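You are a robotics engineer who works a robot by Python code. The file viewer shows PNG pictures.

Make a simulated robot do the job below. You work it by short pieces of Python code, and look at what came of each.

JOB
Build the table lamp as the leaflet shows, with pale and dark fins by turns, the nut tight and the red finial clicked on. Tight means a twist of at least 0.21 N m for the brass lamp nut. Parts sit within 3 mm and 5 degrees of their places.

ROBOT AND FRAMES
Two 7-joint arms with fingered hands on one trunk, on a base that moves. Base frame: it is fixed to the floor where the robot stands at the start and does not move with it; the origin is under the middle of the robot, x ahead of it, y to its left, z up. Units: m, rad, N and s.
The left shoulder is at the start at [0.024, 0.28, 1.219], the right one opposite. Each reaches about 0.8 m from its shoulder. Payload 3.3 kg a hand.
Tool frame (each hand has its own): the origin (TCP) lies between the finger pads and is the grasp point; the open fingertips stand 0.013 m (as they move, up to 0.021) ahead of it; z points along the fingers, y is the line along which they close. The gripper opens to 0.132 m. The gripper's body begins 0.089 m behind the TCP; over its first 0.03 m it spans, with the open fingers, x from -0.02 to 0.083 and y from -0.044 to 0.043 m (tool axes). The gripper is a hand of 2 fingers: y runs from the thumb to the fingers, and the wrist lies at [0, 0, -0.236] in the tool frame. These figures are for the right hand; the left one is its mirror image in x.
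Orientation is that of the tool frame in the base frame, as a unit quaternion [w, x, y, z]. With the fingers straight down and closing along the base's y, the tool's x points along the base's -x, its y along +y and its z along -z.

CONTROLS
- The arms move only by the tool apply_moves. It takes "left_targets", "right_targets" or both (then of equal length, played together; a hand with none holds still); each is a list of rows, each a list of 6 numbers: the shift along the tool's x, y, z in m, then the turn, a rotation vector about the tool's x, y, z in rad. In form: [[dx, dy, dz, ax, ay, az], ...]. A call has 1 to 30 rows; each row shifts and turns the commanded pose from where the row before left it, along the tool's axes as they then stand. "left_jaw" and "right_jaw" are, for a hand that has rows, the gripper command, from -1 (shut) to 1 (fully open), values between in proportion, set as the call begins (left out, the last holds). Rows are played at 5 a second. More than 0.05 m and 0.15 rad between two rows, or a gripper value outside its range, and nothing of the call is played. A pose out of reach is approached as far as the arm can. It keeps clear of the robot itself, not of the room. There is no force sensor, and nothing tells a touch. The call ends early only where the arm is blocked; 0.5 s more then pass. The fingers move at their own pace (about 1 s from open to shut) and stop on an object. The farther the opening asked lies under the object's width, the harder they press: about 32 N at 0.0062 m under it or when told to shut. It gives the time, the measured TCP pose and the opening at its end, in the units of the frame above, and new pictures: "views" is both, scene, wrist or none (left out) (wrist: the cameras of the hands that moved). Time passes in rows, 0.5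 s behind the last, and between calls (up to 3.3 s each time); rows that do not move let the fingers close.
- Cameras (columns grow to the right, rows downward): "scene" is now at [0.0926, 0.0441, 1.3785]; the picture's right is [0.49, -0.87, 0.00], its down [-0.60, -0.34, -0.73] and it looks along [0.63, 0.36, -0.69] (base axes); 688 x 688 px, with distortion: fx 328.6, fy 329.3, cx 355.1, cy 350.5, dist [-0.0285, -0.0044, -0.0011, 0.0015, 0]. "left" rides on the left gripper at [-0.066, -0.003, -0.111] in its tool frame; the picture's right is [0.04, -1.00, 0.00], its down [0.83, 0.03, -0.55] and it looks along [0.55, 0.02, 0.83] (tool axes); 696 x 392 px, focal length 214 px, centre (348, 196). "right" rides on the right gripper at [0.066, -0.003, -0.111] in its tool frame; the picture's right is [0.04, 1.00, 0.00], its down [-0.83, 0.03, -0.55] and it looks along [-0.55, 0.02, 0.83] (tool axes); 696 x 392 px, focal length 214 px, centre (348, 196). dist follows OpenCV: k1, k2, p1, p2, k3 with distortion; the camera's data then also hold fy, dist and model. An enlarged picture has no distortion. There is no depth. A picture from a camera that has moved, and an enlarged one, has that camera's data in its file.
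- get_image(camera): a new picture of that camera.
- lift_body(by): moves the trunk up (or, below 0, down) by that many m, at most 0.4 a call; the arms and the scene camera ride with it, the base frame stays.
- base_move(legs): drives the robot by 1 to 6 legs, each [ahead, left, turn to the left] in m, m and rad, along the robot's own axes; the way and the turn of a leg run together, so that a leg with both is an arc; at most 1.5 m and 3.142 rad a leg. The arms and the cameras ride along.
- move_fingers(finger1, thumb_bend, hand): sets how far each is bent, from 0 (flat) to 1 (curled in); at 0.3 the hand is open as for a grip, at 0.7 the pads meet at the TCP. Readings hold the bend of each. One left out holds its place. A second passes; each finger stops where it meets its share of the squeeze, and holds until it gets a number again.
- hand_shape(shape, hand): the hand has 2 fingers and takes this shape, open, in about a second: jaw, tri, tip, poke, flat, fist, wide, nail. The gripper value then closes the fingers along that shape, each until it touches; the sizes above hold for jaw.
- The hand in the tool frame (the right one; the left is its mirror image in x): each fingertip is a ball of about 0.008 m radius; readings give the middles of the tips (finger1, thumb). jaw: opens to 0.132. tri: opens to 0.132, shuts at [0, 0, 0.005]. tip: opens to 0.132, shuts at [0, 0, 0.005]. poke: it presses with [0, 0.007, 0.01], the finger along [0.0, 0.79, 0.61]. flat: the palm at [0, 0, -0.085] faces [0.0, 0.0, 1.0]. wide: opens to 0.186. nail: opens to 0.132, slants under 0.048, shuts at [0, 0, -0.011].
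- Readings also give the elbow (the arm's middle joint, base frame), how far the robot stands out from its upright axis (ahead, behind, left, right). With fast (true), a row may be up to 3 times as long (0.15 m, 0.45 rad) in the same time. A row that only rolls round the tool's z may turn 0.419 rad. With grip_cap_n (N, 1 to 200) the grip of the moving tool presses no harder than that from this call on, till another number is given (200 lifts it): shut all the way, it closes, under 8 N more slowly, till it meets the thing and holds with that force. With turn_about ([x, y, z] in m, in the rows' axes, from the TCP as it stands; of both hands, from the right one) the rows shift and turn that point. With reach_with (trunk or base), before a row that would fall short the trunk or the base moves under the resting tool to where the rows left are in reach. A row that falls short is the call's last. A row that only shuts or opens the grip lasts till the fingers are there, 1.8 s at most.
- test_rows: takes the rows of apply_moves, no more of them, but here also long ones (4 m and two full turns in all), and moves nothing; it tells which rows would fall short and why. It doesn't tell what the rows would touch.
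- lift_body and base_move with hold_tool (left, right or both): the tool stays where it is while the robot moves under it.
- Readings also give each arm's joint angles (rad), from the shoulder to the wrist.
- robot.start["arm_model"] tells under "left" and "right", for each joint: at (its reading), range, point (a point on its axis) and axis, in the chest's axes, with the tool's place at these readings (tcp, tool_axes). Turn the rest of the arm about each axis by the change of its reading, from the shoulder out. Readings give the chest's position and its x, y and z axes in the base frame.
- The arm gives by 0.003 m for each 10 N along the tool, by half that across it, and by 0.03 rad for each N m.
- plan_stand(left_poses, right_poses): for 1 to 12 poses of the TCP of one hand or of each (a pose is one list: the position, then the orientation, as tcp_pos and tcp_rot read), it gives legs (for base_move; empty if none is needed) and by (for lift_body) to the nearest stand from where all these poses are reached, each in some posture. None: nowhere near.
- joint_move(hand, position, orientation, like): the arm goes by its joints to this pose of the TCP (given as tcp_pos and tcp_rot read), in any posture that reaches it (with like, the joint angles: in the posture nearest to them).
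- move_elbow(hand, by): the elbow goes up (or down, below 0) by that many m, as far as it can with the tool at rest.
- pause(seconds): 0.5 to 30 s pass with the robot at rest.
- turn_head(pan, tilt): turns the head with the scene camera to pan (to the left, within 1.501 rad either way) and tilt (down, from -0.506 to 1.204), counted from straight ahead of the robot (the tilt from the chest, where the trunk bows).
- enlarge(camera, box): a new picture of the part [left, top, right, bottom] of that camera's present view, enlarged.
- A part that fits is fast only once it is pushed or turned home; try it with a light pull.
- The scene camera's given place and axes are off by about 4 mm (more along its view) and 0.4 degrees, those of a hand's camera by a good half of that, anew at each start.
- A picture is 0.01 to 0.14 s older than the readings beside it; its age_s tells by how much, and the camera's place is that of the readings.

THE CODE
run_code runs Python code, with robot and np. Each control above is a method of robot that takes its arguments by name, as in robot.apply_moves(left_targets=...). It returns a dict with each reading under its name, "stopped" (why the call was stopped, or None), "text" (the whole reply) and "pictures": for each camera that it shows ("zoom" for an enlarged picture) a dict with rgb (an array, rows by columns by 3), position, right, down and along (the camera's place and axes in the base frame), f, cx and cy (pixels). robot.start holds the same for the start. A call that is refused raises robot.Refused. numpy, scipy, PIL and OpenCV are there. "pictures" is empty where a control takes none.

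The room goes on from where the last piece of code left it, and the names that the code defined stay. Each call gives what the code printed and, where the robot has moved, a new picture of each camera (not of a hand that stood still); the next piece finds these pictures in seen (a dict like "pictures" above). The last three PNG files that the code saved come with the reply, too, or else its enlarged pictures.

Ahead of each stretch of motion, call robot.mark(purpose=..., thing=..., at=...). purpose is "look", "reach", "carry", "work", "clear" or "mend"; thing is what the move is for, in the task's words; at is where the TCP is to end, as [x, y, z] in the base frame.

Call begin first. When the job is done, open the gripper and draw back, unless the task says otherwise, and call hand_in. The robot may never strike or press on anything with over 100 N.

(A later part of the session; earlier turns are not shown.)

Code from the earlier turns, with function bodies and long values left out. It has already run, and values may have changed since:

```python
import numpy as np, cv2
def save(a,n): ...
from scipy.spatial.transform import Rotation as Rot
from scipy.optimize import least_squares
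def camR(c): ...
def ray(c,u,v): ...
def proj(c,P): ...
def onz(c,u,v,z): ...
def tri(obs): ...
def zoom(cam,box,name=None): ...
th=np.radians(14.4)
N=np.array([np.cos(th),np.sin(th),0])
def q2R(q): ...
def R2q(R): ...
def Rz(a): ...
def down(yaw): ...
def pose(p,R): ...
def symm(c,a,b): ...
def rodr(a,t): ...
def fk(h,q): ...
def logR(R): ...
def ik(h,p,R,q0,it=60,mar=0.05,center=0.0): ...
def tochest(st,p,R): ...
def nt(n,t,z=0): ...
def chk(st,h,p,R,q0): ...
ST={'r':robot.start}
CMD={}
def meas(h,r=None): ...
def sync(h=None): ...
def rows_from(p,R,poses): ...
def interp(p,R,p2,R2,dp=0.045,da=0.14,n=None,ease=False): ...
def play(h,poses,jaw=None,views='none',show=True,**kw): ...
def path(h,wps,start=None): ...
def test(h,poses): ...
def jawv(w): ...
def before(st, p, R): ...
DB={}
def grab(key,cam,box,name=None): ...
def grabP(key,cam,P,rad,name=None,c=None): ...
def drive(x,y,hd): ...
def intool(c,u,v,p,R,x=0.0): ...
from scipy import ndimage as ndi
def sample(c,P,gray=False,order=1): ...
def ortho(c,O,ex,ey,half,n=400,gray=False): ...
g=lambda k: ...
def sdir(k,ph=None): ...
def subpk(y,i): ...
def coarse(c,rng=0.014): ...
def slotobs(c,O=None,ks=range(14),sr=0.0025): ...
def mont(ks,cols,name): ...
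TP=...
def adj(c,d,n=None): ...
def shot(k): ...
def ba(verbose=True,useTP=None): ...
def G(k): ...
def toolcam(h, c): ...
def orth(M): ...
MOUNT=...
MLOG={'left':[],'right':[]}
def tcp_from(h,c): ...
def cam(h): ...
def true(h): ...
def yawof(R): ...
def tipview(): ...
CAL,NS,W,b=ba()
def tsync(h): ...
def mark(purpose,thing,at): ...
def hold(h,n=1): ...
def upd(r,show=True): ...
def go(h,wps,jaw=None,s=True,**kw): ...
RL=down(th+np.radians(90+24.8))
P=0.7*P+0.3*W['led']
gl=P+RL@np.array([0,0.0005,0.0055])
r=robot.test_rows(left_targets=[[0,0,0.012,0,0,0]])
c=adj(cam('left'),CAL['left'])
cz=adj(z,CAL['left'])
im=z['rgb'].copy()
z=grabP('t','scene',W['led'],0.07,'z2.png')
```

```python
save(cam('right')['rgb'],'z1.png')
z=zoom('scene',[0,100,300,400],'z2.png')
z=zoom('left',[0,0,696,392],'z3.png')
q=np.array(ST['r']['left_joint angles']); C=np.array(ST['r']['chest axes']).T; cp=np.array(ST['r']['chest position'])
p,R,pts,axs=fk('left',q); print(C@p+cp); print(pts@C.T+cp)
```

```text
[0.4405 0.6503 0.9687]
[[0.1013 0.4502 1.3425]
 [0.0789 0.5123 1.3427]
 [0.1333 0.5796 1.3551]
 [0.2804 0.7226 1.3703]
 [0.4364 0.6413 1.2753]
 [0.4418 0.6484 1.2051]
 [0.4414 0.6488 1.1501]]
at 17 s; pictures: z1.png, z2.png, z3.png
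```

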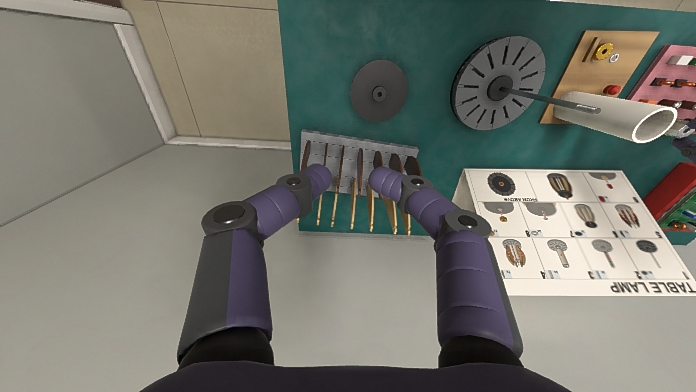

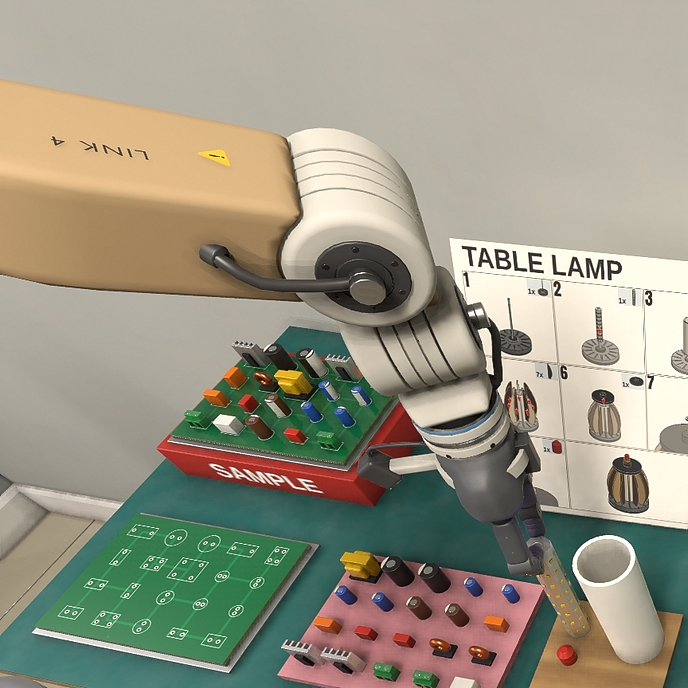

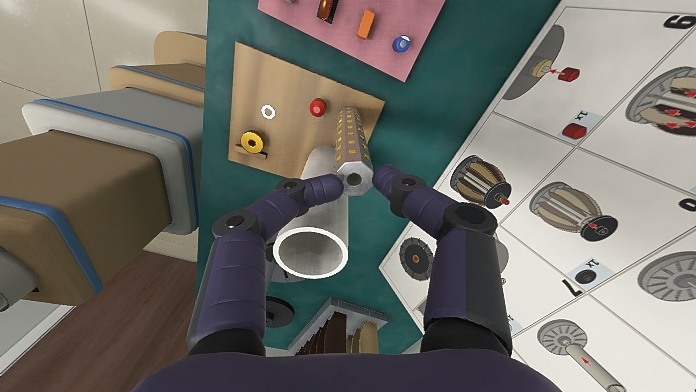

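```python
mark('mend','LED column',gl)
r=upd(robot.apply_moves(left_targets=[[0,0,-0.0055,0,0,0],[0,0,-0.0055,0,0,0]]),'left'); print(r['left_fingertips'],r['chest position']); print(true('left')[0])
r=upd(robot.apply_moves(left_targets=[[0,0,0,0,0,0]],left_jaw=jawv(0.05)),'left'); print(r['left_fingertips'],r['chest position']); tsync('left')
print(robot.test_rows(left_targets=[[0,0,0,0,0,0]])['text'])
z=grabP('t','left',W['led'],0.03,'z1.png'); c=adj(z,CAL['left']); print(proj(c,W['led']))
```

```text
t 17.6 l [0.4433 0.653  0.9681] w 0.0138 q [ 1.75  0.55 -2.17  1.63 -1.06  0.11 -0.17]
[[0.0003, -0.0001, -0.0033], [-0.0001, -0.0094, 0.0007]] [0.1612, 0.2475, 1.3415]
[0.4459 0.6527 0.9678]
t 19.7 l [0.4414 0.6521 0.9676] w 0.0496 q [ 1.74  0.56 -2.17  1.64 -1.06  0.11 -0.16]
[[0.0003, 0.0331, 0.0058], [-0.0002, -0.0329, 0.0048]] [0.161, 0.2475, 1.3415]
 true left [0.4413 0.6517 0.9676] yaw 129.13 [-0.0019  0.006  -1.    ]
every row is in reach
left fingertips at the last pose, as now bent (base frame): [[0.416, 0.632, 0.962], [0.467, 0.674, 0.963]]
[[338.9653 188.0714]]
at 20 s; pictures: scene, left, z1.png
```

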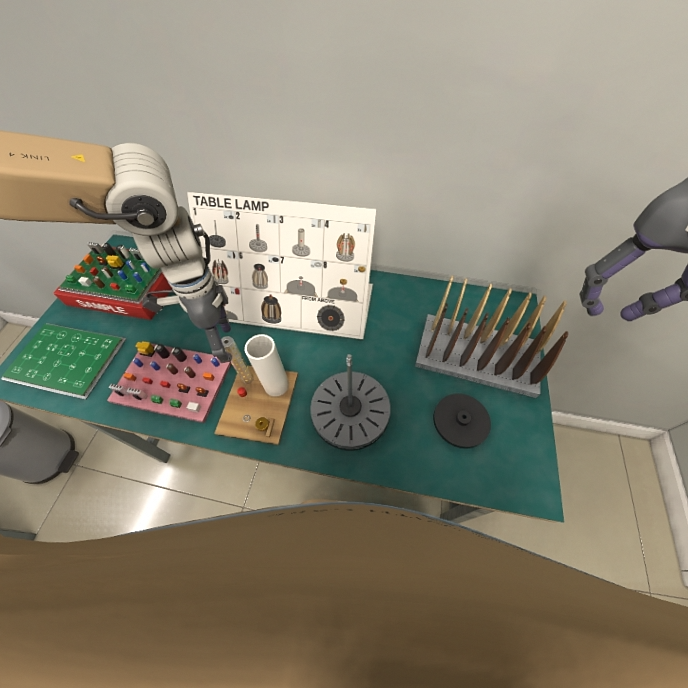

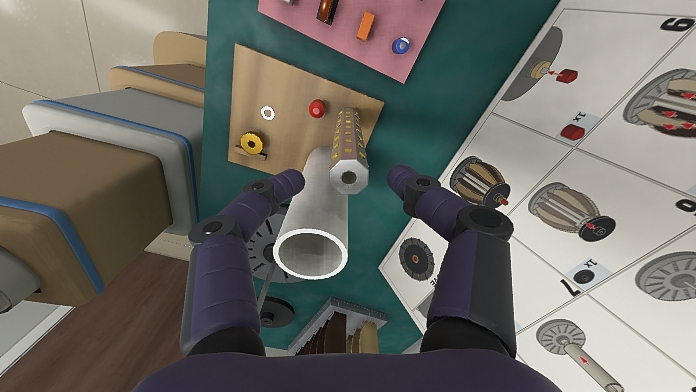

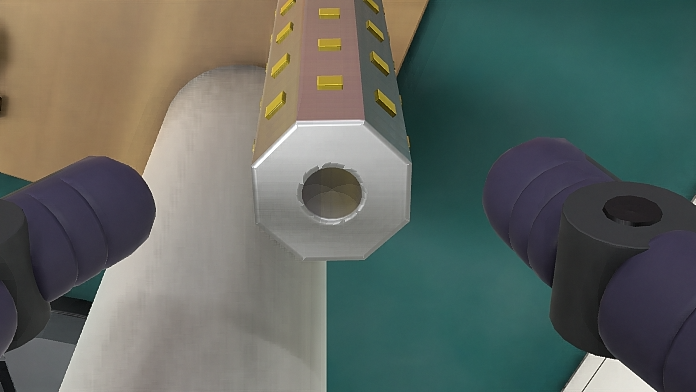

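```python
P=onz(c,332,192,W['led'][2]); print(P)
gl=P+RL@np.array([0,0.0003,0.006])
mark('reach','LED column',gl)
r=go('left',[(gl,RL,dict(n=3))]); print(r['left_fingertips'],r['chest position']); print(r['text'][:200]); print(gl)
```

```text
[0.4423 0.6543 0.9624]
t 20.5 l [0.4431 0.6558 0.956 ] w 0.0496 q [ 1.72  0.56 -2.17  1.61 -1.04  0.1  -0.18] | r [0.5708 0.1168 1.1987] w 0.0215 q [ 2.44  0.58 -2.11  2.   -1.26  0.62  1.4 ]
 true left [0.4422 0.6547 0.9572] yaw 129.60 [-0.001  -0.0031 -1.    ]
[[0.0003, 0.0331, 0.0058], [-0.0002, -0.0329, 0.0048]] [0.1609, 0.2477, 1.3415]
time_s: 20.5
left_tcp_pos: [0.4431, 0.6558, 0.956]
left_tcp_rot: [0.002, 0.905, -0.426, 0.0]
left_gripper_width: 0.0496
left_shape: jaw
left_bend: [0.55, 0.55]
left_fingertips: [[0.0003, 0.0331, 0.005
[0.442  0.6541 0.9564]
at 21 s; pictures: scene, left
```

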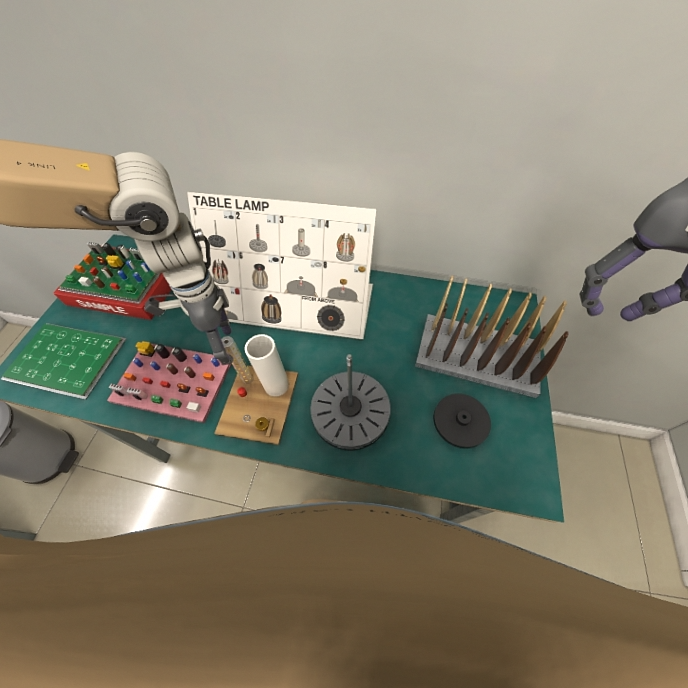

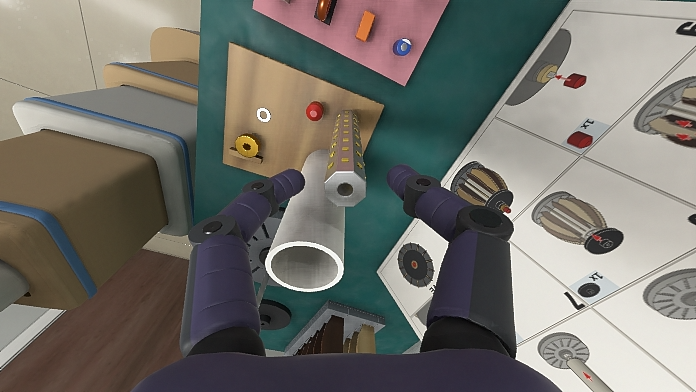

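```python
r=play('left',hold('left',1),jaw=-1,show='left'); print(r['left_fingertips'])
p0,R0=true('left'); print(p0)
z=grabP('t','left',W['led'],0.03,'z1.png'); c=adj(z,CAL['left']); print(proj(c,P))
```

```text
t 22.4 l [0.443  0.6554 0.9559] w 0.0189 q [ 1.72  0.56 -2.17  1.61 -1.04  0.1  -0.18] | r [0.5707 0.1167 1.1987] w 0.0215 q [ 2.44  0.58 -2.11  2.   -1.26  0.62  1.41]
[[0.0003, 0.0176, 0.0051], [-0.0002, -0.0165, 0.004]]
[0.4422 0.6543 0.9571]
[[331.7752 193.0926]]
at 22 s; pictures: scene, left, z1.png
```

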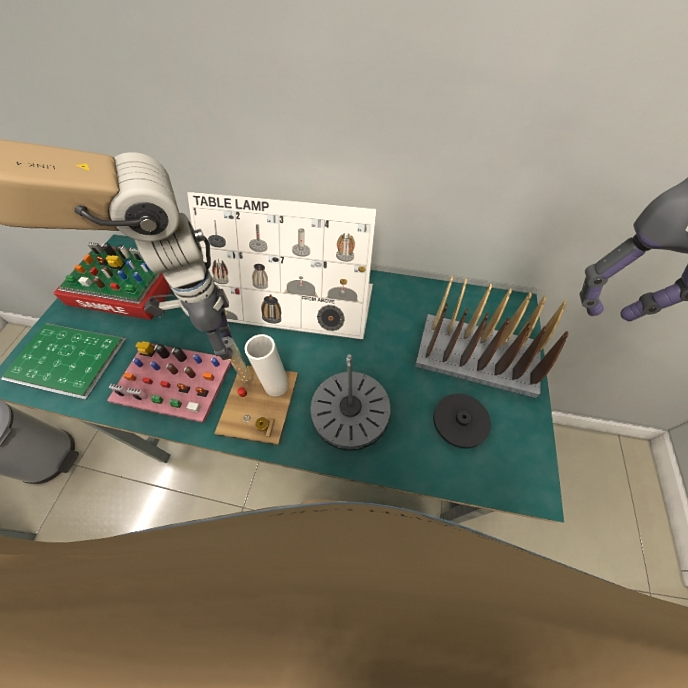

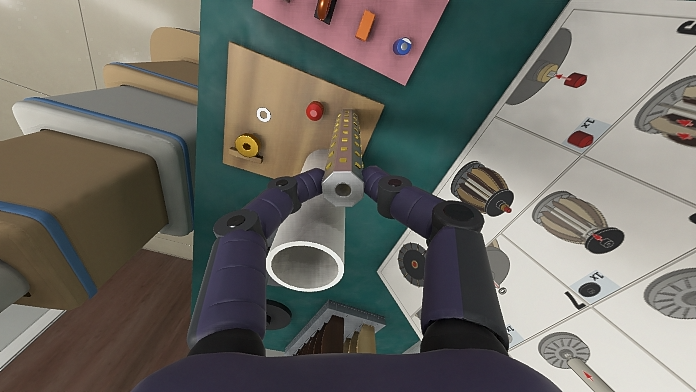

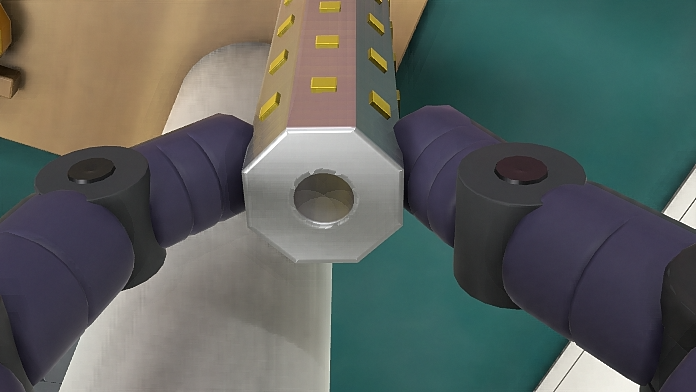

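```python
def smooth(h,pts,yaws=None,R1=None,vmax=0.046,acc=0.014,rad=0.04,wmax=0.14,rot=(0.0,1.0),start=None,v0=0.008,v1=0.008,dyaw=None):
    # rounded polyline with eased speed; the turn is spread over the part rot of the way
    p,R=start or CMD[h]; P=[p]+[np.array(x,float) for x in pts]; D=[P[0]]
    for i in range(1,len(P)-1):
        a,b,c_=P[i-1],P[i],P[i+1]; r1=min(rad,np.linalg.norm(b-a)*(0.5 if i>1 else 0.7)); r2=min(rad,np.linalg.norm(c_-b)*(0.5 if i<len(P)-2 else 0.7))
        s=b+(a-b)/np.linalg.norm(a-b)*r1; e=b+(c_-b)/np.linalg.norm(c_-b)*r2
        for t in np.linspace(0,1,12): D.append((1-t)**2*s+2*t*(1-t)*b+t*t*e)
    D.append(P[-1]); D=np.array(D); S=np.r_[0,np.cumsum(np.linalg.norm(np.diff(D,axis=0),axis=1))]; L=S[-1]
    R1=R if R1 is None else R1
    if dyaw is None: dyaw=(yawof(R1)-yawof(R)+np.pi)%(2*np.pi)-np.pi
    res=logR(R.T@Rz(-dyaw)@R1)
    s=np.linspace(0,L,1500); u=np.clip((s/L-rot[0])/(rot[1]-rot[0]),0,1); f=ndi.gaussian_filter1d(u,25,mode='nearest'); f=(f-f[0])/(f[-1]-f[0])
    w=np.abs(np.gradient(f,s))*abs(dyaw)+np.linalg.norm(res)/L+1e-9
    v=np.minimum.reduce([np.full_like(s,vmax),wmax/w]); v[0]=min(v[0],v0); v[-1]=min(v[-1],v1); ds=s[1]
    for i in range(1,len(s)): v[i]=min(v[i],np.sqrt(v[i-1]**2+2*acc*ds))
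    for i in range(len(s)-2,-1,-1): v[i]=min(v[i],np.sqrt(v[i+1]**2+2*acc*ds))
    t=np.r_[0,np.cumsum(ds/((v[1:]+v[:-1])/2))]; n=max(1,int(np.ceil(t[-1]))); sk=np.interp(np.arange(1,n+1)*t[-1]/n,t,s); out=[]
    for x in sk:
        out.append((np.array([np.interp(x,S,D[:,j]) for j in range(3)]),Rz(dyaw*np.interp(x,s,f))@R@Rot.from_rotvec(res*x/L).as_matrix()))
    return out
def flow(h,pts,R1=None,jaw=None,s=True,chk=True,kw={},**k):
    ps=smooth(h,pts,R1=R1,**k)
    if chk:
        p,R=CMD[h]; sub=ps if len(ps)<=30 else ps[1::2]+[ps[-1]]
        t=robot.test_rows(**{h+'_targets':rows_from(p,R,sub[:30])})['text']
        if 'every row is in reach' not in t: print(t); raise RuntimeError('reach')
    r=play(h,ps,jaw=jaw,show=h,**kw)
    if s: tsync(h)
    return r
def upd(r,show=True):
    ST['r']=r
    if r['stopped']: print('!! stopped',r['stopped'])
    if not r['text'].startswith('time_s'): print('TEXT:',r['text'].split('time_s')[0])
    if show:
        print('t',r['time_s'],' | '.join(f"{h[0]} {np.array(r[h+'_tcp_pos'])} w {r[h+'_gripper_width']} q {np.array(r[h+'_joint angles']).round(2)}" for h in (('left','right') if show is True else (show,))))
    return r
def play(h,poses,jaw=None,show=True,**kw):
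    r=None
    for i in range(0,len(poses),30):
        ch=poses[i:i+30]; a={h+'_targets':rows_from(*CMD[h],ch)}
        if jaw is not None and i==0: a[h+'_jaw']=float(jaw)
        last=i+30>=len(poses)
        r=robot.apply_moves(**a,**kw); upd(r,show if (last or r['stopped']) else False)
        CMD[h]=ch[-1]
        if r['stopped']: tsync(h); raise RuntimeError('stopped: '+str(r['stopped']))
    return r
ROD=np.array([0.4759,0.4085,1.0331])
CMD['left']=(p0,R0); tgt=np.array([ROD[0],ROD[1],1.202])
mark('carry','LED column',tgt)
flow('left',[[p0[0],p0[1],1.205],tgt+[0,0,0.003],],R1=RL,rad=0.07)
print(ST['r']['left_fingertips'])
zl_=grabP('e_l','left',ROD+[0,0,0.03],0.05,'z1.png'); zs_=grabP('e_s','scene',ROD+[0,0,0.06],0.08,'z2.png'); zr_=grabP('e_r','right',ROD+[0,0,0.02],0.05,'z3.png')
```

```text
t 25.5 l [0.4736 0.4067 1.2047] w 0.0189 q [ 2.3  -0.07 -1.89  1.52 -1.24  0.74  0.36]
 true left [0.4747 0.4076 1.2048] yaw 129.21 [ 0.      0.0026 -1.    ]
[[0.0003, 0.0176, 0.0051], [-0.0002, -0.0165, 0.004]]
at 25 s; pictures: scene, left, z1.png, z2.png, z3.png
```

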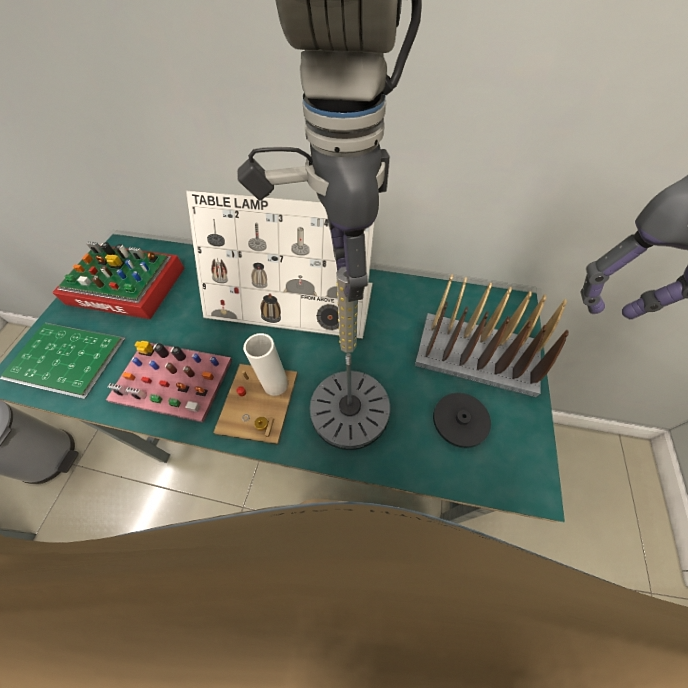

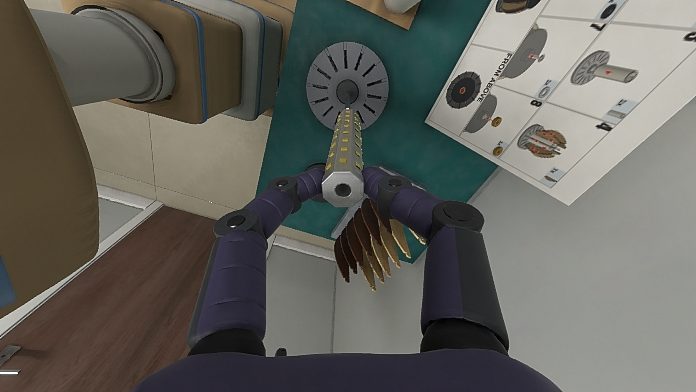

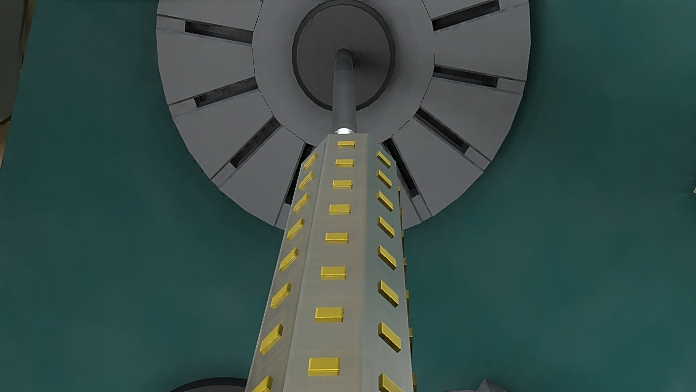

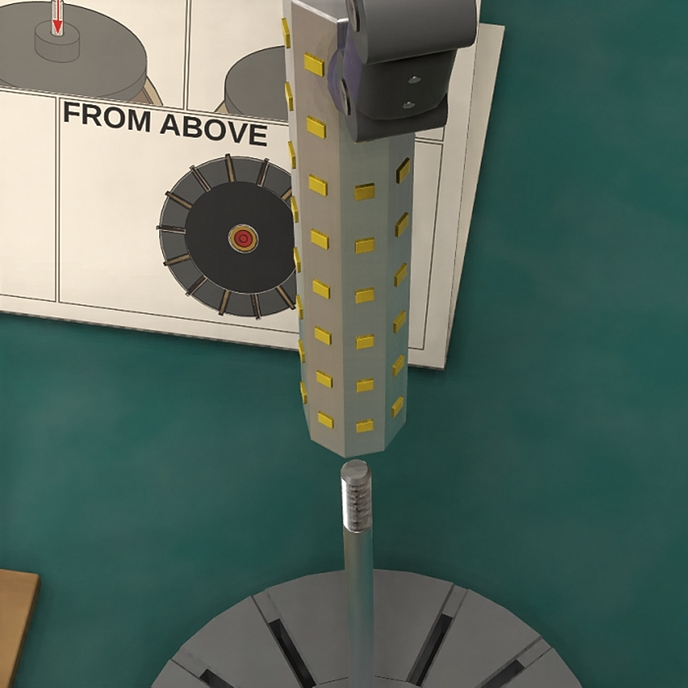

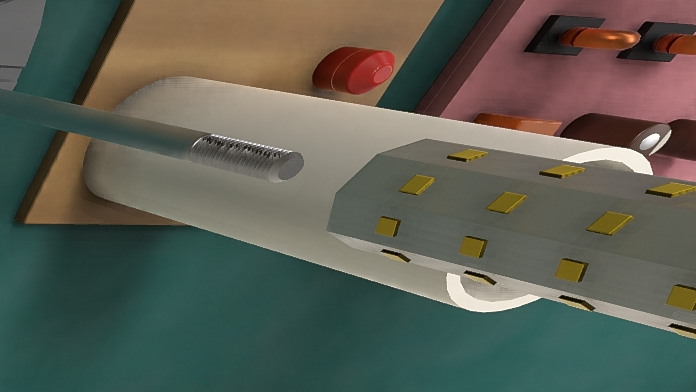

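```python
cs,cl,cr=adj(zs_,CAL['scene']),adj(zl_,CAL['left']),adj(zr_,CAL['right'])
print(proj(cs,ROD),proj(cr,ROD),proj(cl,ROD-[0,0,0.033]),proj(cl,[ROD[0],ROD[1],0.834]))
def shiftcam(c,P,uv):
    d=dict(c); e=np.array(uv)-proj(c,P)[0]; d['cx']=c['cx']+e[0]; d['cy']=c['cy']+e[1]; return d
cs2=shiftcam(cs,ROD,(356,469)); cr2=shiftcam(cr,ROD,(291,166)); cl2=shiftcam(cl,ROD-[0,0,0.033],(344,proj(cl,ROD-[0,0,0.033])[0,1]))
obs=[(cs2,310,439),(cs2,346,458),(cs2,385,451),(cl2,329,133),(cl2,366,133),(cr2,328,231),(cr2,336,193),(cr2,377,153)]
def f(x):
    a=x[3]+np.arange(8)*np.pi/4; V=np.c_[x[0]+x[4]*np.cos(a),x[1]+x[4]*np.sin(a),np.full(8,x[2])]; r=[]
    for c,u,v in obs:
        e=proj(c,V)-[u,v]; r.append(e[np.linalg.norm(e,axis=1).argmin()])
    return np.concatenate(r)
s=least_squares(f,[ROD[0],ROD[1],1.056,np.radians(129.2+22.5),0.0127],x_scale=[1e-3,1e-3,1e-3,.1,1e-3]); print(s.x,s.fun.round(1)); Bled=s.x[:3]; print('off',Bled-ROD)
```

```text
[[355.9181 468.8734]] [[289.1812 163.621 ]] [[342.7949 136.9804]] [[342.327   57.1994]]
[0.4767 0.4095 1.0578 2.6619 0.0132] [-1.   0.7 -1.9 -0.8 -1.  -2.6 -2.7  2.2  0.4 -0.3 -1.7 -0.5 -0.3 -0.5  0.2 -0.4]
off [0.0008 0.001  0.0247]
at 25 s; pictures: none, as the robot has not moved
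```

```python
p,R=CMD['left']; Bt=R.T@(Bled-p); print(Bt)
def bottom(h,Bt): p,R=CMD[h]; return p+R@Bt
t1=ROD+[0,0,0.005]-R@Bt
go('left',[(t1,R,dict(n=3))]); e=bottom('left',Bt)-ROD; print('err',e)
p,R=CMD['left']
if np.linalg.norm(e[:2])<0.002:
    go('left',[(p-[e[0],e[1],0.003],R,dict(n=1)),(p-[e[0],e[1],0.024],R,dict(n=4))]); print('err',bottom('left',Bt)-ROD, ST['r']['left_fingertips'])
z=grabP('t','scene',ROD+[0,0,0.03],0.07,'z1.png')
```

```text
[-0.     -0.0025  0.1469]
t 27.2 l [0.4739 0.4091 1.1836] w 0.0189 q [ 2.26 -0.05 -1.9   1.57 -1.19  0.69  0.41]
 true left [0.4751 0.4079 1.1841] yaw 129.24 [ 0.0022 -0.0013 -1.    ]
err [0.0015 0.0009 0.004 ]
t 28.8 l [0.4723 0.4066 1.1603] w 0.0196 q [ 2.21 -0.05 -1.91  1.61 -1.17  0.62  0.44]
 true left [0.4724 0.4068 1.1607] yaw 129.21 [-0.0011 -0.0013 -1.    ]
err [-0.0017 -0.0003 -0.0193] [[-0.0002, 0.0158, 0.0039], [0.0002, -0.0141, 0.0028]]
at 29 s; pictures: scene, left, z1.png
```

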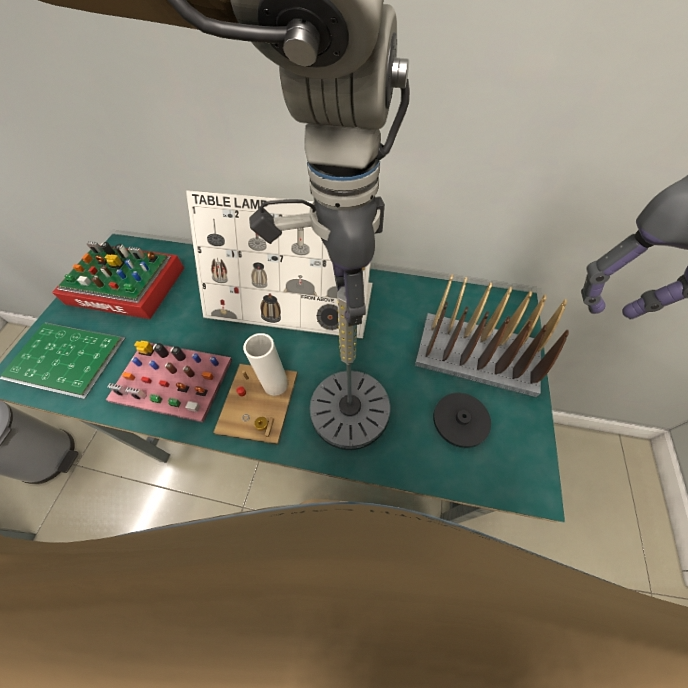

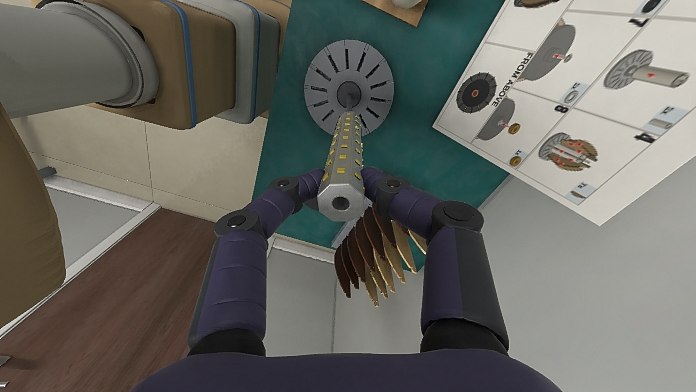

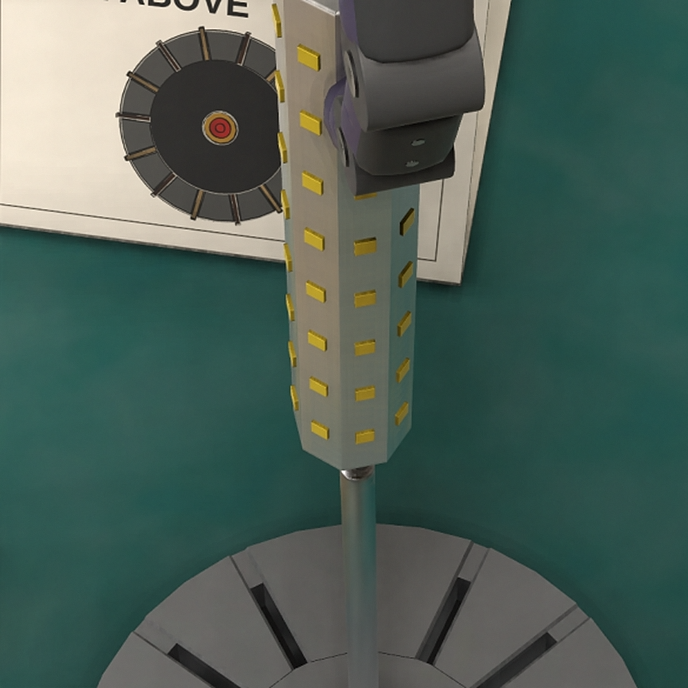

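```python
zr_=grabP('t','right',ROD+[0,0,0.0],0.04,'z1.png'); cr=adj(zr_,CAL['right']); print(proj(cr,ROD))
zl_=grabP('t','left',ROD+[0,0,0.05],0.08,'z2.png'); cl=adj(zl_,CAL['left']); print(proj(cl,ROD),proj(cl,[ROD[0],ROD[1],0.834]))
print(robot.test_rows(left_targets=[[0,0,0,0,0,0]])['text'])
```

```text
[[369.6194 175.7057]]
[[343.3829 157.3356]] [[341.4922  91.1918]]
every row is in reach
left fingertips at the last pose, as now bent (base frame): [[0.46, 0.397, 1.157], [0.484, 0.416, 1.158]]
at 29 s; pictures: scene, z1.png, z2.png
```

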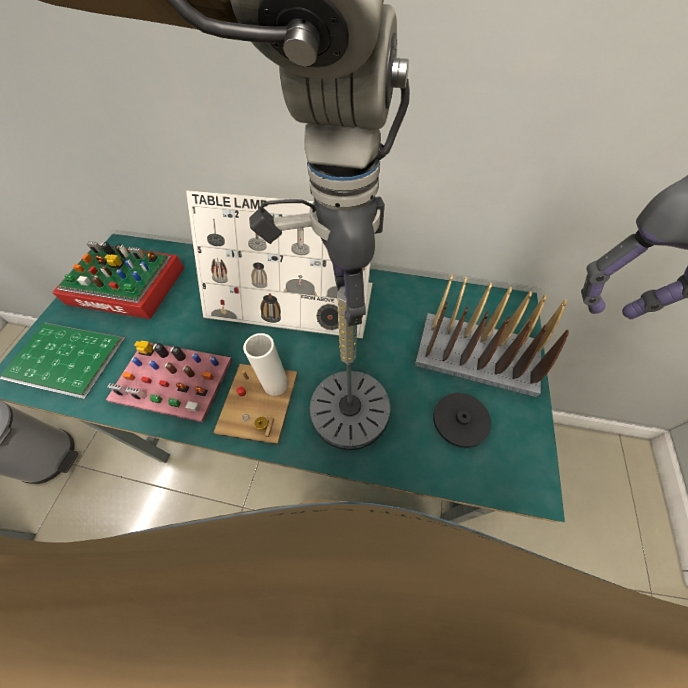

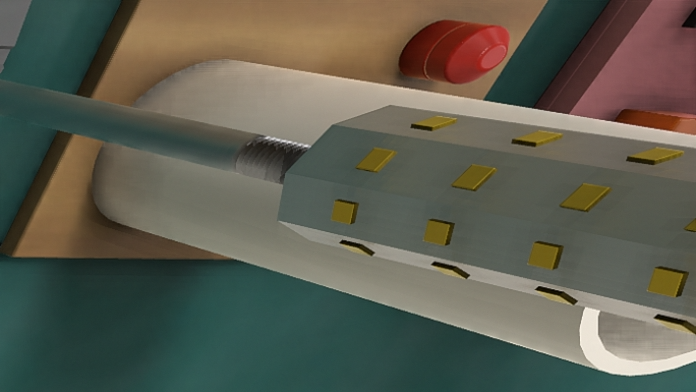

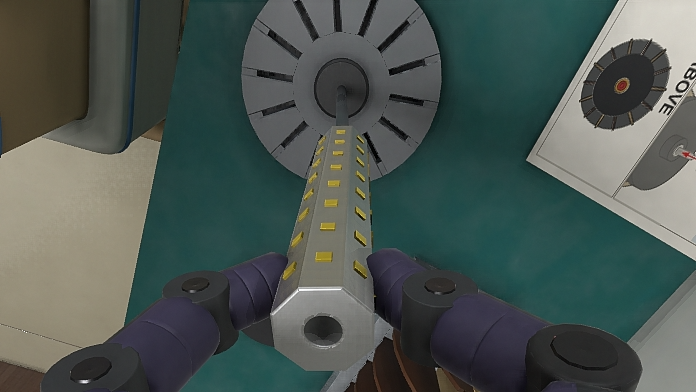

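```python
cs=adj(z,CAL['scene']); print(proj(cs,ROD-[0,0,0.03]))
obs=[(cs,303,449),(cs,341,470),(cs,386,463),(cs,411,431),(cl,332,126),(cl,351,127),(cr,278,221),(cr,284,176),(cr,334,125),(cr,390,105)]
s=least_squares(f,[ROD[0],ROD[1],1.033,np.radians(129.2+22.5),0.0127],x_scale=[1e-3,1e-3,1e-3,.1,1e-3]); print(s.x,s.fun.round(1)); Bled=s.x[:3]; print('off',Bled-ROD)
Tled=onz(cl,323,329,Bled[2]+0.155); print('top',Tled-ROD)
for k,v in MLOG.items(): print(k,len(v),np.mean([a for a,b in v],0),np.std([a for a,b in v],0),np.mean([logR(MOUNT[k][1]@b.T) for a,b in v],0),np.std([logR(MOUNT[k][1]@b.T) for a,b in v],0))
```

```text
[[356.7997 473.8083]]
[0.4756 0.4097 1.0275 2.6702 0.013 ] [-1.7 -0.9  0.2 -2.   0.2 -5.5 -1.8 -7.9  0.6  1.4  2.  -1.  -1.9 -3.4  0.3 -5.  -2.9 -2.9 -0.5 -4.3]
off [-0.0003  0.0012 -0.0056]
top [-0.0062 -0.0015  0.1494]
left 11 [-0.0657 -0.0031 -0.1117] [0.0008 0.0013 0.0008] [ 0.0004 -0.0008  0.0014] [0.0018 0.0014 0.0013]
right 2 [ 0.0655 -0.0021 -0.1114] [0.0011 0.0001 0.0006] [ 0.0007 -0.0006 -0.002 ] [0.0007 0.0004 0.0004]
at 29 s; pictures: none, as the robot has not moved
```

```python
p,R=CMD['left']; Tt=R.T@(Tled-p); print(Tt)
d=-(Tled-ROD)*[0.85,0.85,0]
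go('left',[(p+d+[0,0,-0.001],R,dict(n=2)),(p+d+[0,0,-0.02],R,dict(n=4))]); print(ST['r']['left_fingertips'])
p,R=CMD['left']
zl_=grabP('t','left',p+R@Tt,0.04,'z1.png'); cl=adj(zl_,CAL['left']); print(proj(cl,p+R@Tt))
zr_=grabP('t','right',ROD+[0,0,-0.01],0.04,'z2.png')
```

```text
[-0.0018  0.002  -0.0217]
t 30.5 l [0.4789 0.4077 1.1417] w 0.0196 q [ 2.17 -0.06 -1.93  1.6  -1.15  0.57  0.44]
 true left [0.4769 0.4077 1.1411] yaw 129.18 [ 0.0012 -0.0005 -1.    ]
[[-0.0002, 0.0158, 0.0039], [0.0002, -0.0141, 0.0028]]
[[341.1179 191.533 ]]
at 30 s; pictures: scene, left, z1.png, z2.png
```

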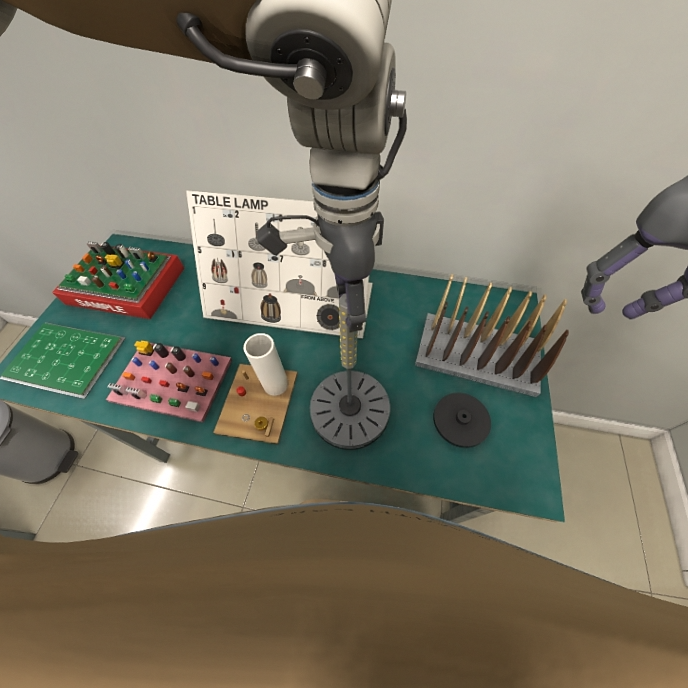

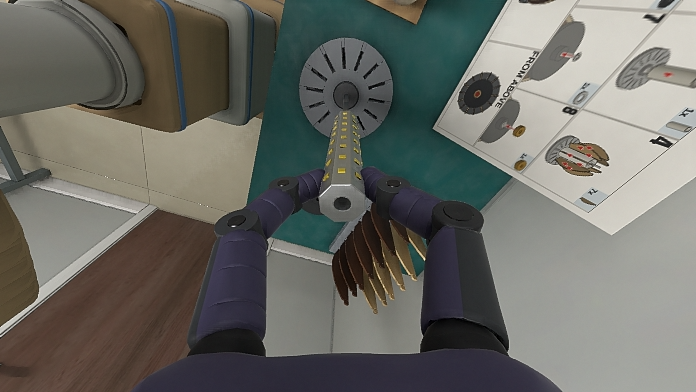

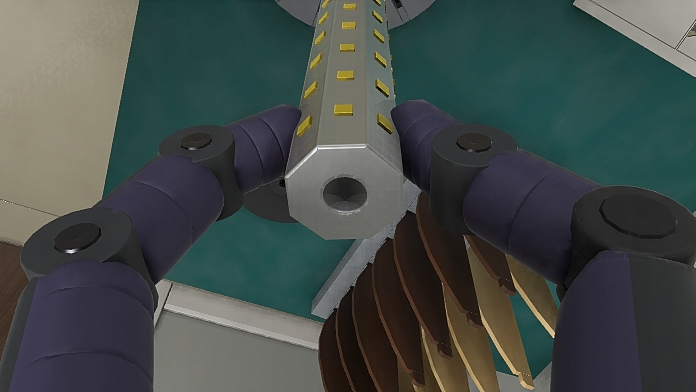

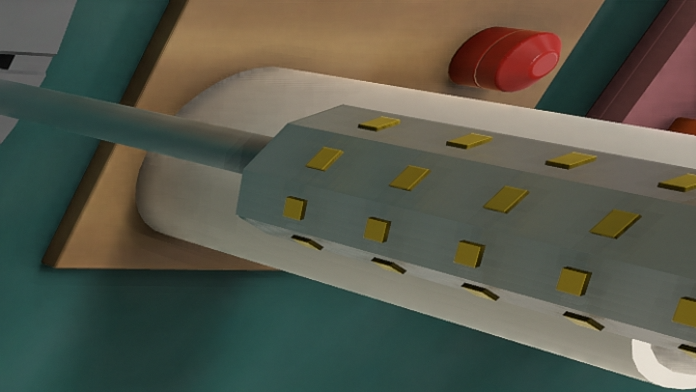

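```python
print('boss top',tri([(G('c_s_base'),347,374),(G('c_r_base'),289,227),(G('c_l_base'),301,216),(G('b_l_base'),353,43)]))
p,R=CMD['left']; Tled=onz(cl,345,193,p[2]+0.0217); off=p-Tled; print(off)
t=np.array([ROD[0]+off[0],ROD[1]+off[1],0.967])
flow('left',[[t[0],t[1],1.10],t],R1=RL,vmax=0.028,v1=0.004); print(ST['r']['left_fingertips'])
p,R=CMD['left']
zl_=grabP('t','left',p+R@Tt,0.04,'z1.png'); cl=adj(zl_,CAL['left']); print(proj(cl,p+R@Tt))
zs_=grabP('t','scene',[ROD[0],ROD[1],0.84],0.06,'z2.png')
zr_=grabP('t','right',[ROD[0],ROD[1],0.84],0.05,'z3.png')
```

```text
boss top (array([0.4759, 0.4085, 0.8335]), [0.0003, 0.0013, 0.0007, 0.0015])
[ 0.0018 -0.0003 -0.0217]
t 32.5 l [0.478  0.4095 0.9665] w 0.0203 q [ 1.76 -0.15 -2.15  1.5  -0.97  0.22  0.43]
 true left [0.4777 0.4077 0.9669] yaw 129.06 [ 0.0015  0.0033 -1.    ]
[[-0.0003, 0.0178, 0.0053], [-0.0004, -0.0145, 0.0032]]
[[341.1179 191.533 ]]
at 33 s; pictures: scene, left, z1.png, z2.png, z3.png
```

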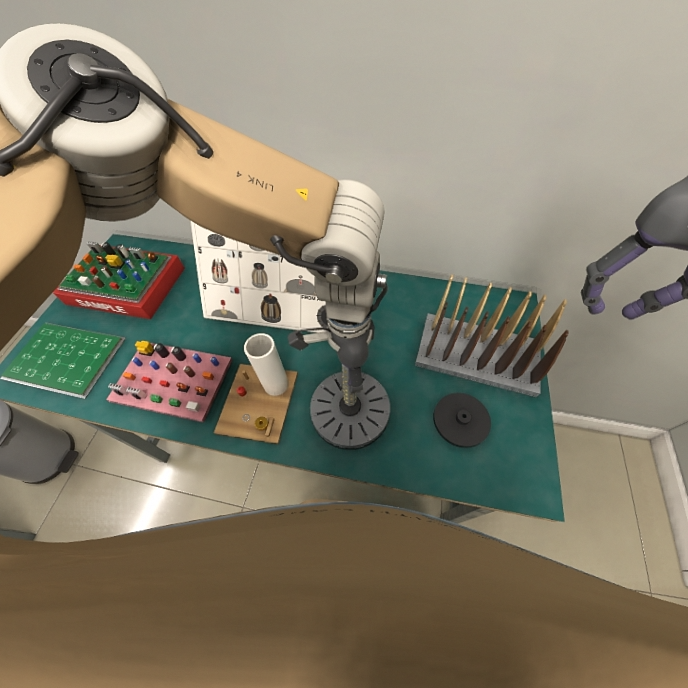

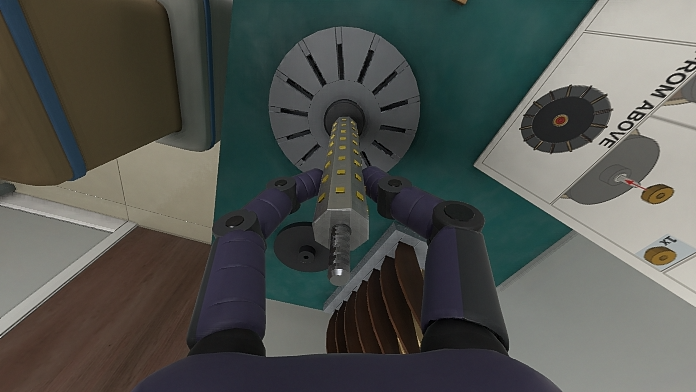

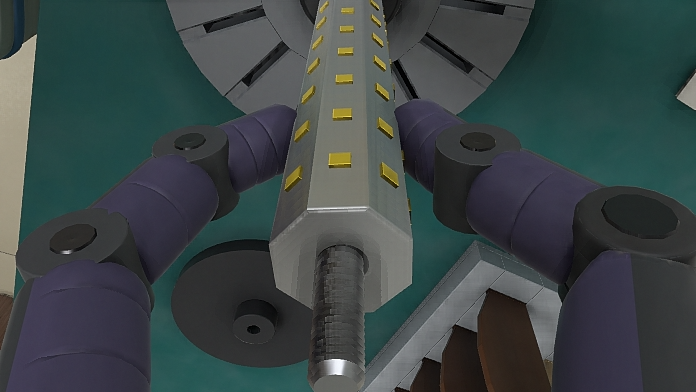

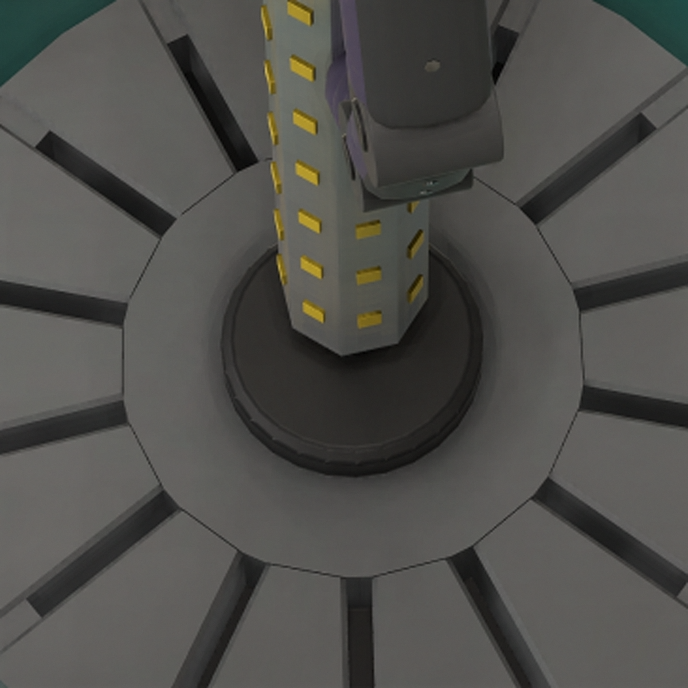

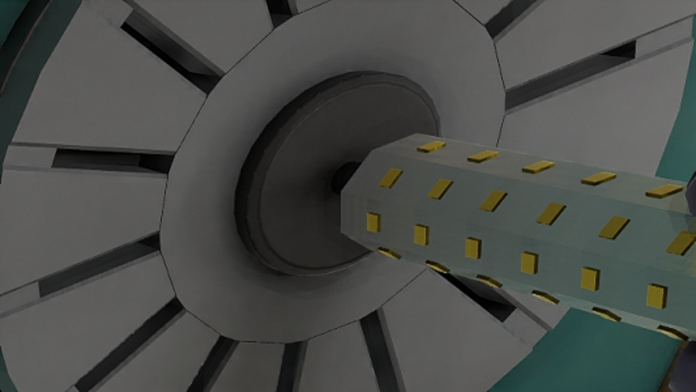

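```python
cs=adj(zs_,CAL['scene']); cr=adj(zr_,CAL['right'])
obs=[(cs,293,329),(cs,342,356),(cs,398,343),(cs,428,299),(cr,341,233),(cr,341,190),(cr,373,149),(cr,416,133)]
s=least_squares(f,[ROD[0],ROD[1],0.848,np.radians(129.2+22.5),0.0127],x_scale=[1e-3,1e-3,1e-3,.1,1e-3]); print(s.x,s.fun.round(1))
gap=s.x[2]-0.8335; print(gap)
p,R=CMD['left']; dz=min(gap,0.013)
go('left',[(p+[-0.001,0,-dz],R,dict(n=3))])
zr_=grabP('t','right',[ROD[0],ROD[1],0.84],0.05,'z3.png')
```

```text
[0.4767 0.4084 0.8542 2.6567 0.013 ] [-0.9 -1.7 -0.5 -1.3 -0.4 -1.8 -1.1 -3.8 -0.6 -3.5 -1.3 -1.5 -2.6 -2.5 -1.1 -4.2]
0.020678205991695453
t 33.4 l [0.4785 0.4085 0.9545] w 0.0203 q [ 1.73 -0.15 -2.17  1.49 -0.96  0.19  0.42]
 true left [0.478  0.4079 0.9549] yaw 129.10 [ 0.0035  0.0014 -1.    ]
at 33 s; pictures: scene, left, z3.png
```

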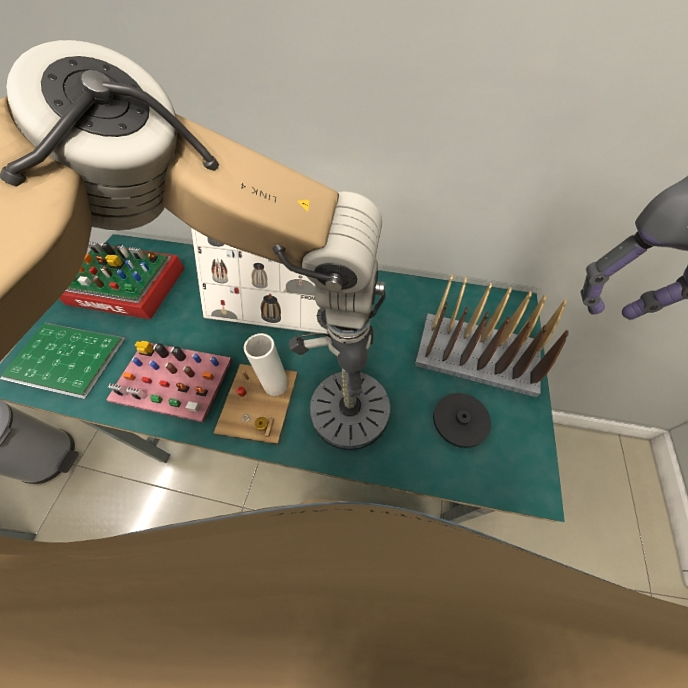

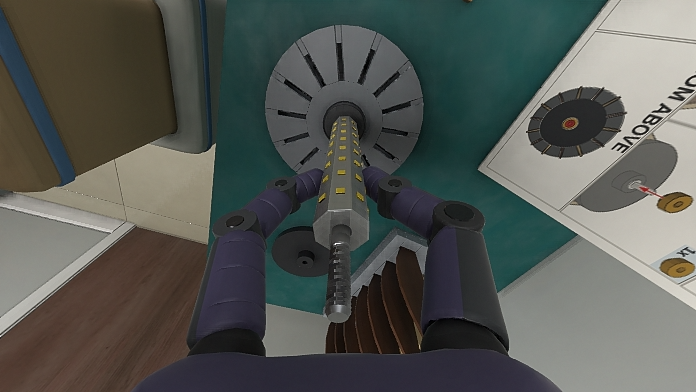

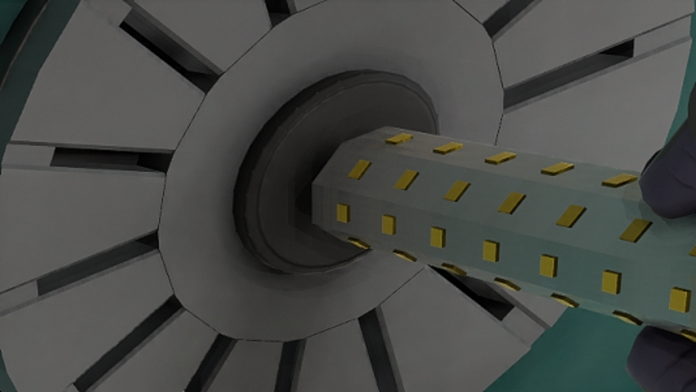

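```python
p,R=CMD['left']; TUBE=np.array([0.458,0.587,0.968])
mark('clear','LED column',[p[0],p[1],1.08])
play('left',hold('left',1),jaw=jawv(0.088),show='left')
mark('reach','white tube',TUBE-[0,0,0.012])
flow('left',[[p[0],p[1],1.085],[TUBE[0],TUBE[1],1.06],TUBE+[0,0,0.022]],R1=RL,rad=0.04); print(ST['r']['left_fingertips'])
zl_=grabP('f_l_tube','left',TUBE,0.045); cl=adj(zl_,CAL['left'])
def circfit(c,O,r0,sign=-1,sr=0.003,ang=None,ex=np.array([1.,0,0]),ey=np.array([0,1.,0]),chan=None):
    an=np.linspace(0,2*np.pi,90,endpoint=False) if ang is None else ang; rr=np.arange(r0-sr,r0+sr,0.0001); pts=[]
    for a in an:
        e=np.cos(a)*ex+np.sin(a)*ey; I=sample(c,(O+rr[:,None]*e)[None])[0]; I=I.mean(1) if chan is None else I@np.array(chan)
        gd=np.gradient(ndi.gaussian_filter1d(I,1.5)); gd=np.abs(gd) if sign==0 else sign*gd; i=gd.argmax()
        if 0<i<len(rr)-1 and gd[i]>0.8: pts.append((rr[0]+1e-4*subpk(gd,i))*np.array([np.cos(a),np.sin(a)]))
    pts=np.array(pts); s=least_squares(lambda x:(np.linalg.norm(pts-x[:2],axis=1)-x[2])/0.0002,[0,0,r0],loss='cauchy',x_scale=1e-3)
    return O+s.x[0]*ex+s.x[1]*ey,s.x[2],int((np.abs(s.fun)<2).sum())
print(circfit(cl,TUBE,0.028,-1),circfit(cl,TUBE,0.024,1))
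save(zl_['rgb'],'z1.png')
zr_=grabP('t','right',[ROD[0],ROD[1],0.84],0.05,'z3.png')
```

```text
t 34.8 l [0.4788 0.4084 0.9543] w 0.0848 q [ 1.73 -0.15 -2.17  1.49 -0.96  0.19  0.43]
t 37.8 l [0.4578 0.5897 0.9888] w 0.0849 q [ 1.86  0.37 -2.23  1.7  -0.99  0.19  0.07]
 true left [0.4586 0.5895 0.9897] yaw 129.15 [-0.0022 -0.0026 -1.    ]
[[-0.0001, 0.0515, 0.0053], [0.0003, -0.0514, 0.0056]]
(array([0.4584, 0.586 , 0.968 ]), np.float64(0.028145241977949518), 79) (array([0.4584, 0.586 , 0.968 ]), np.float64(0.024204704396117584), 86)
at 38 s; pictures: scene, left, z1.png, z3.png
```

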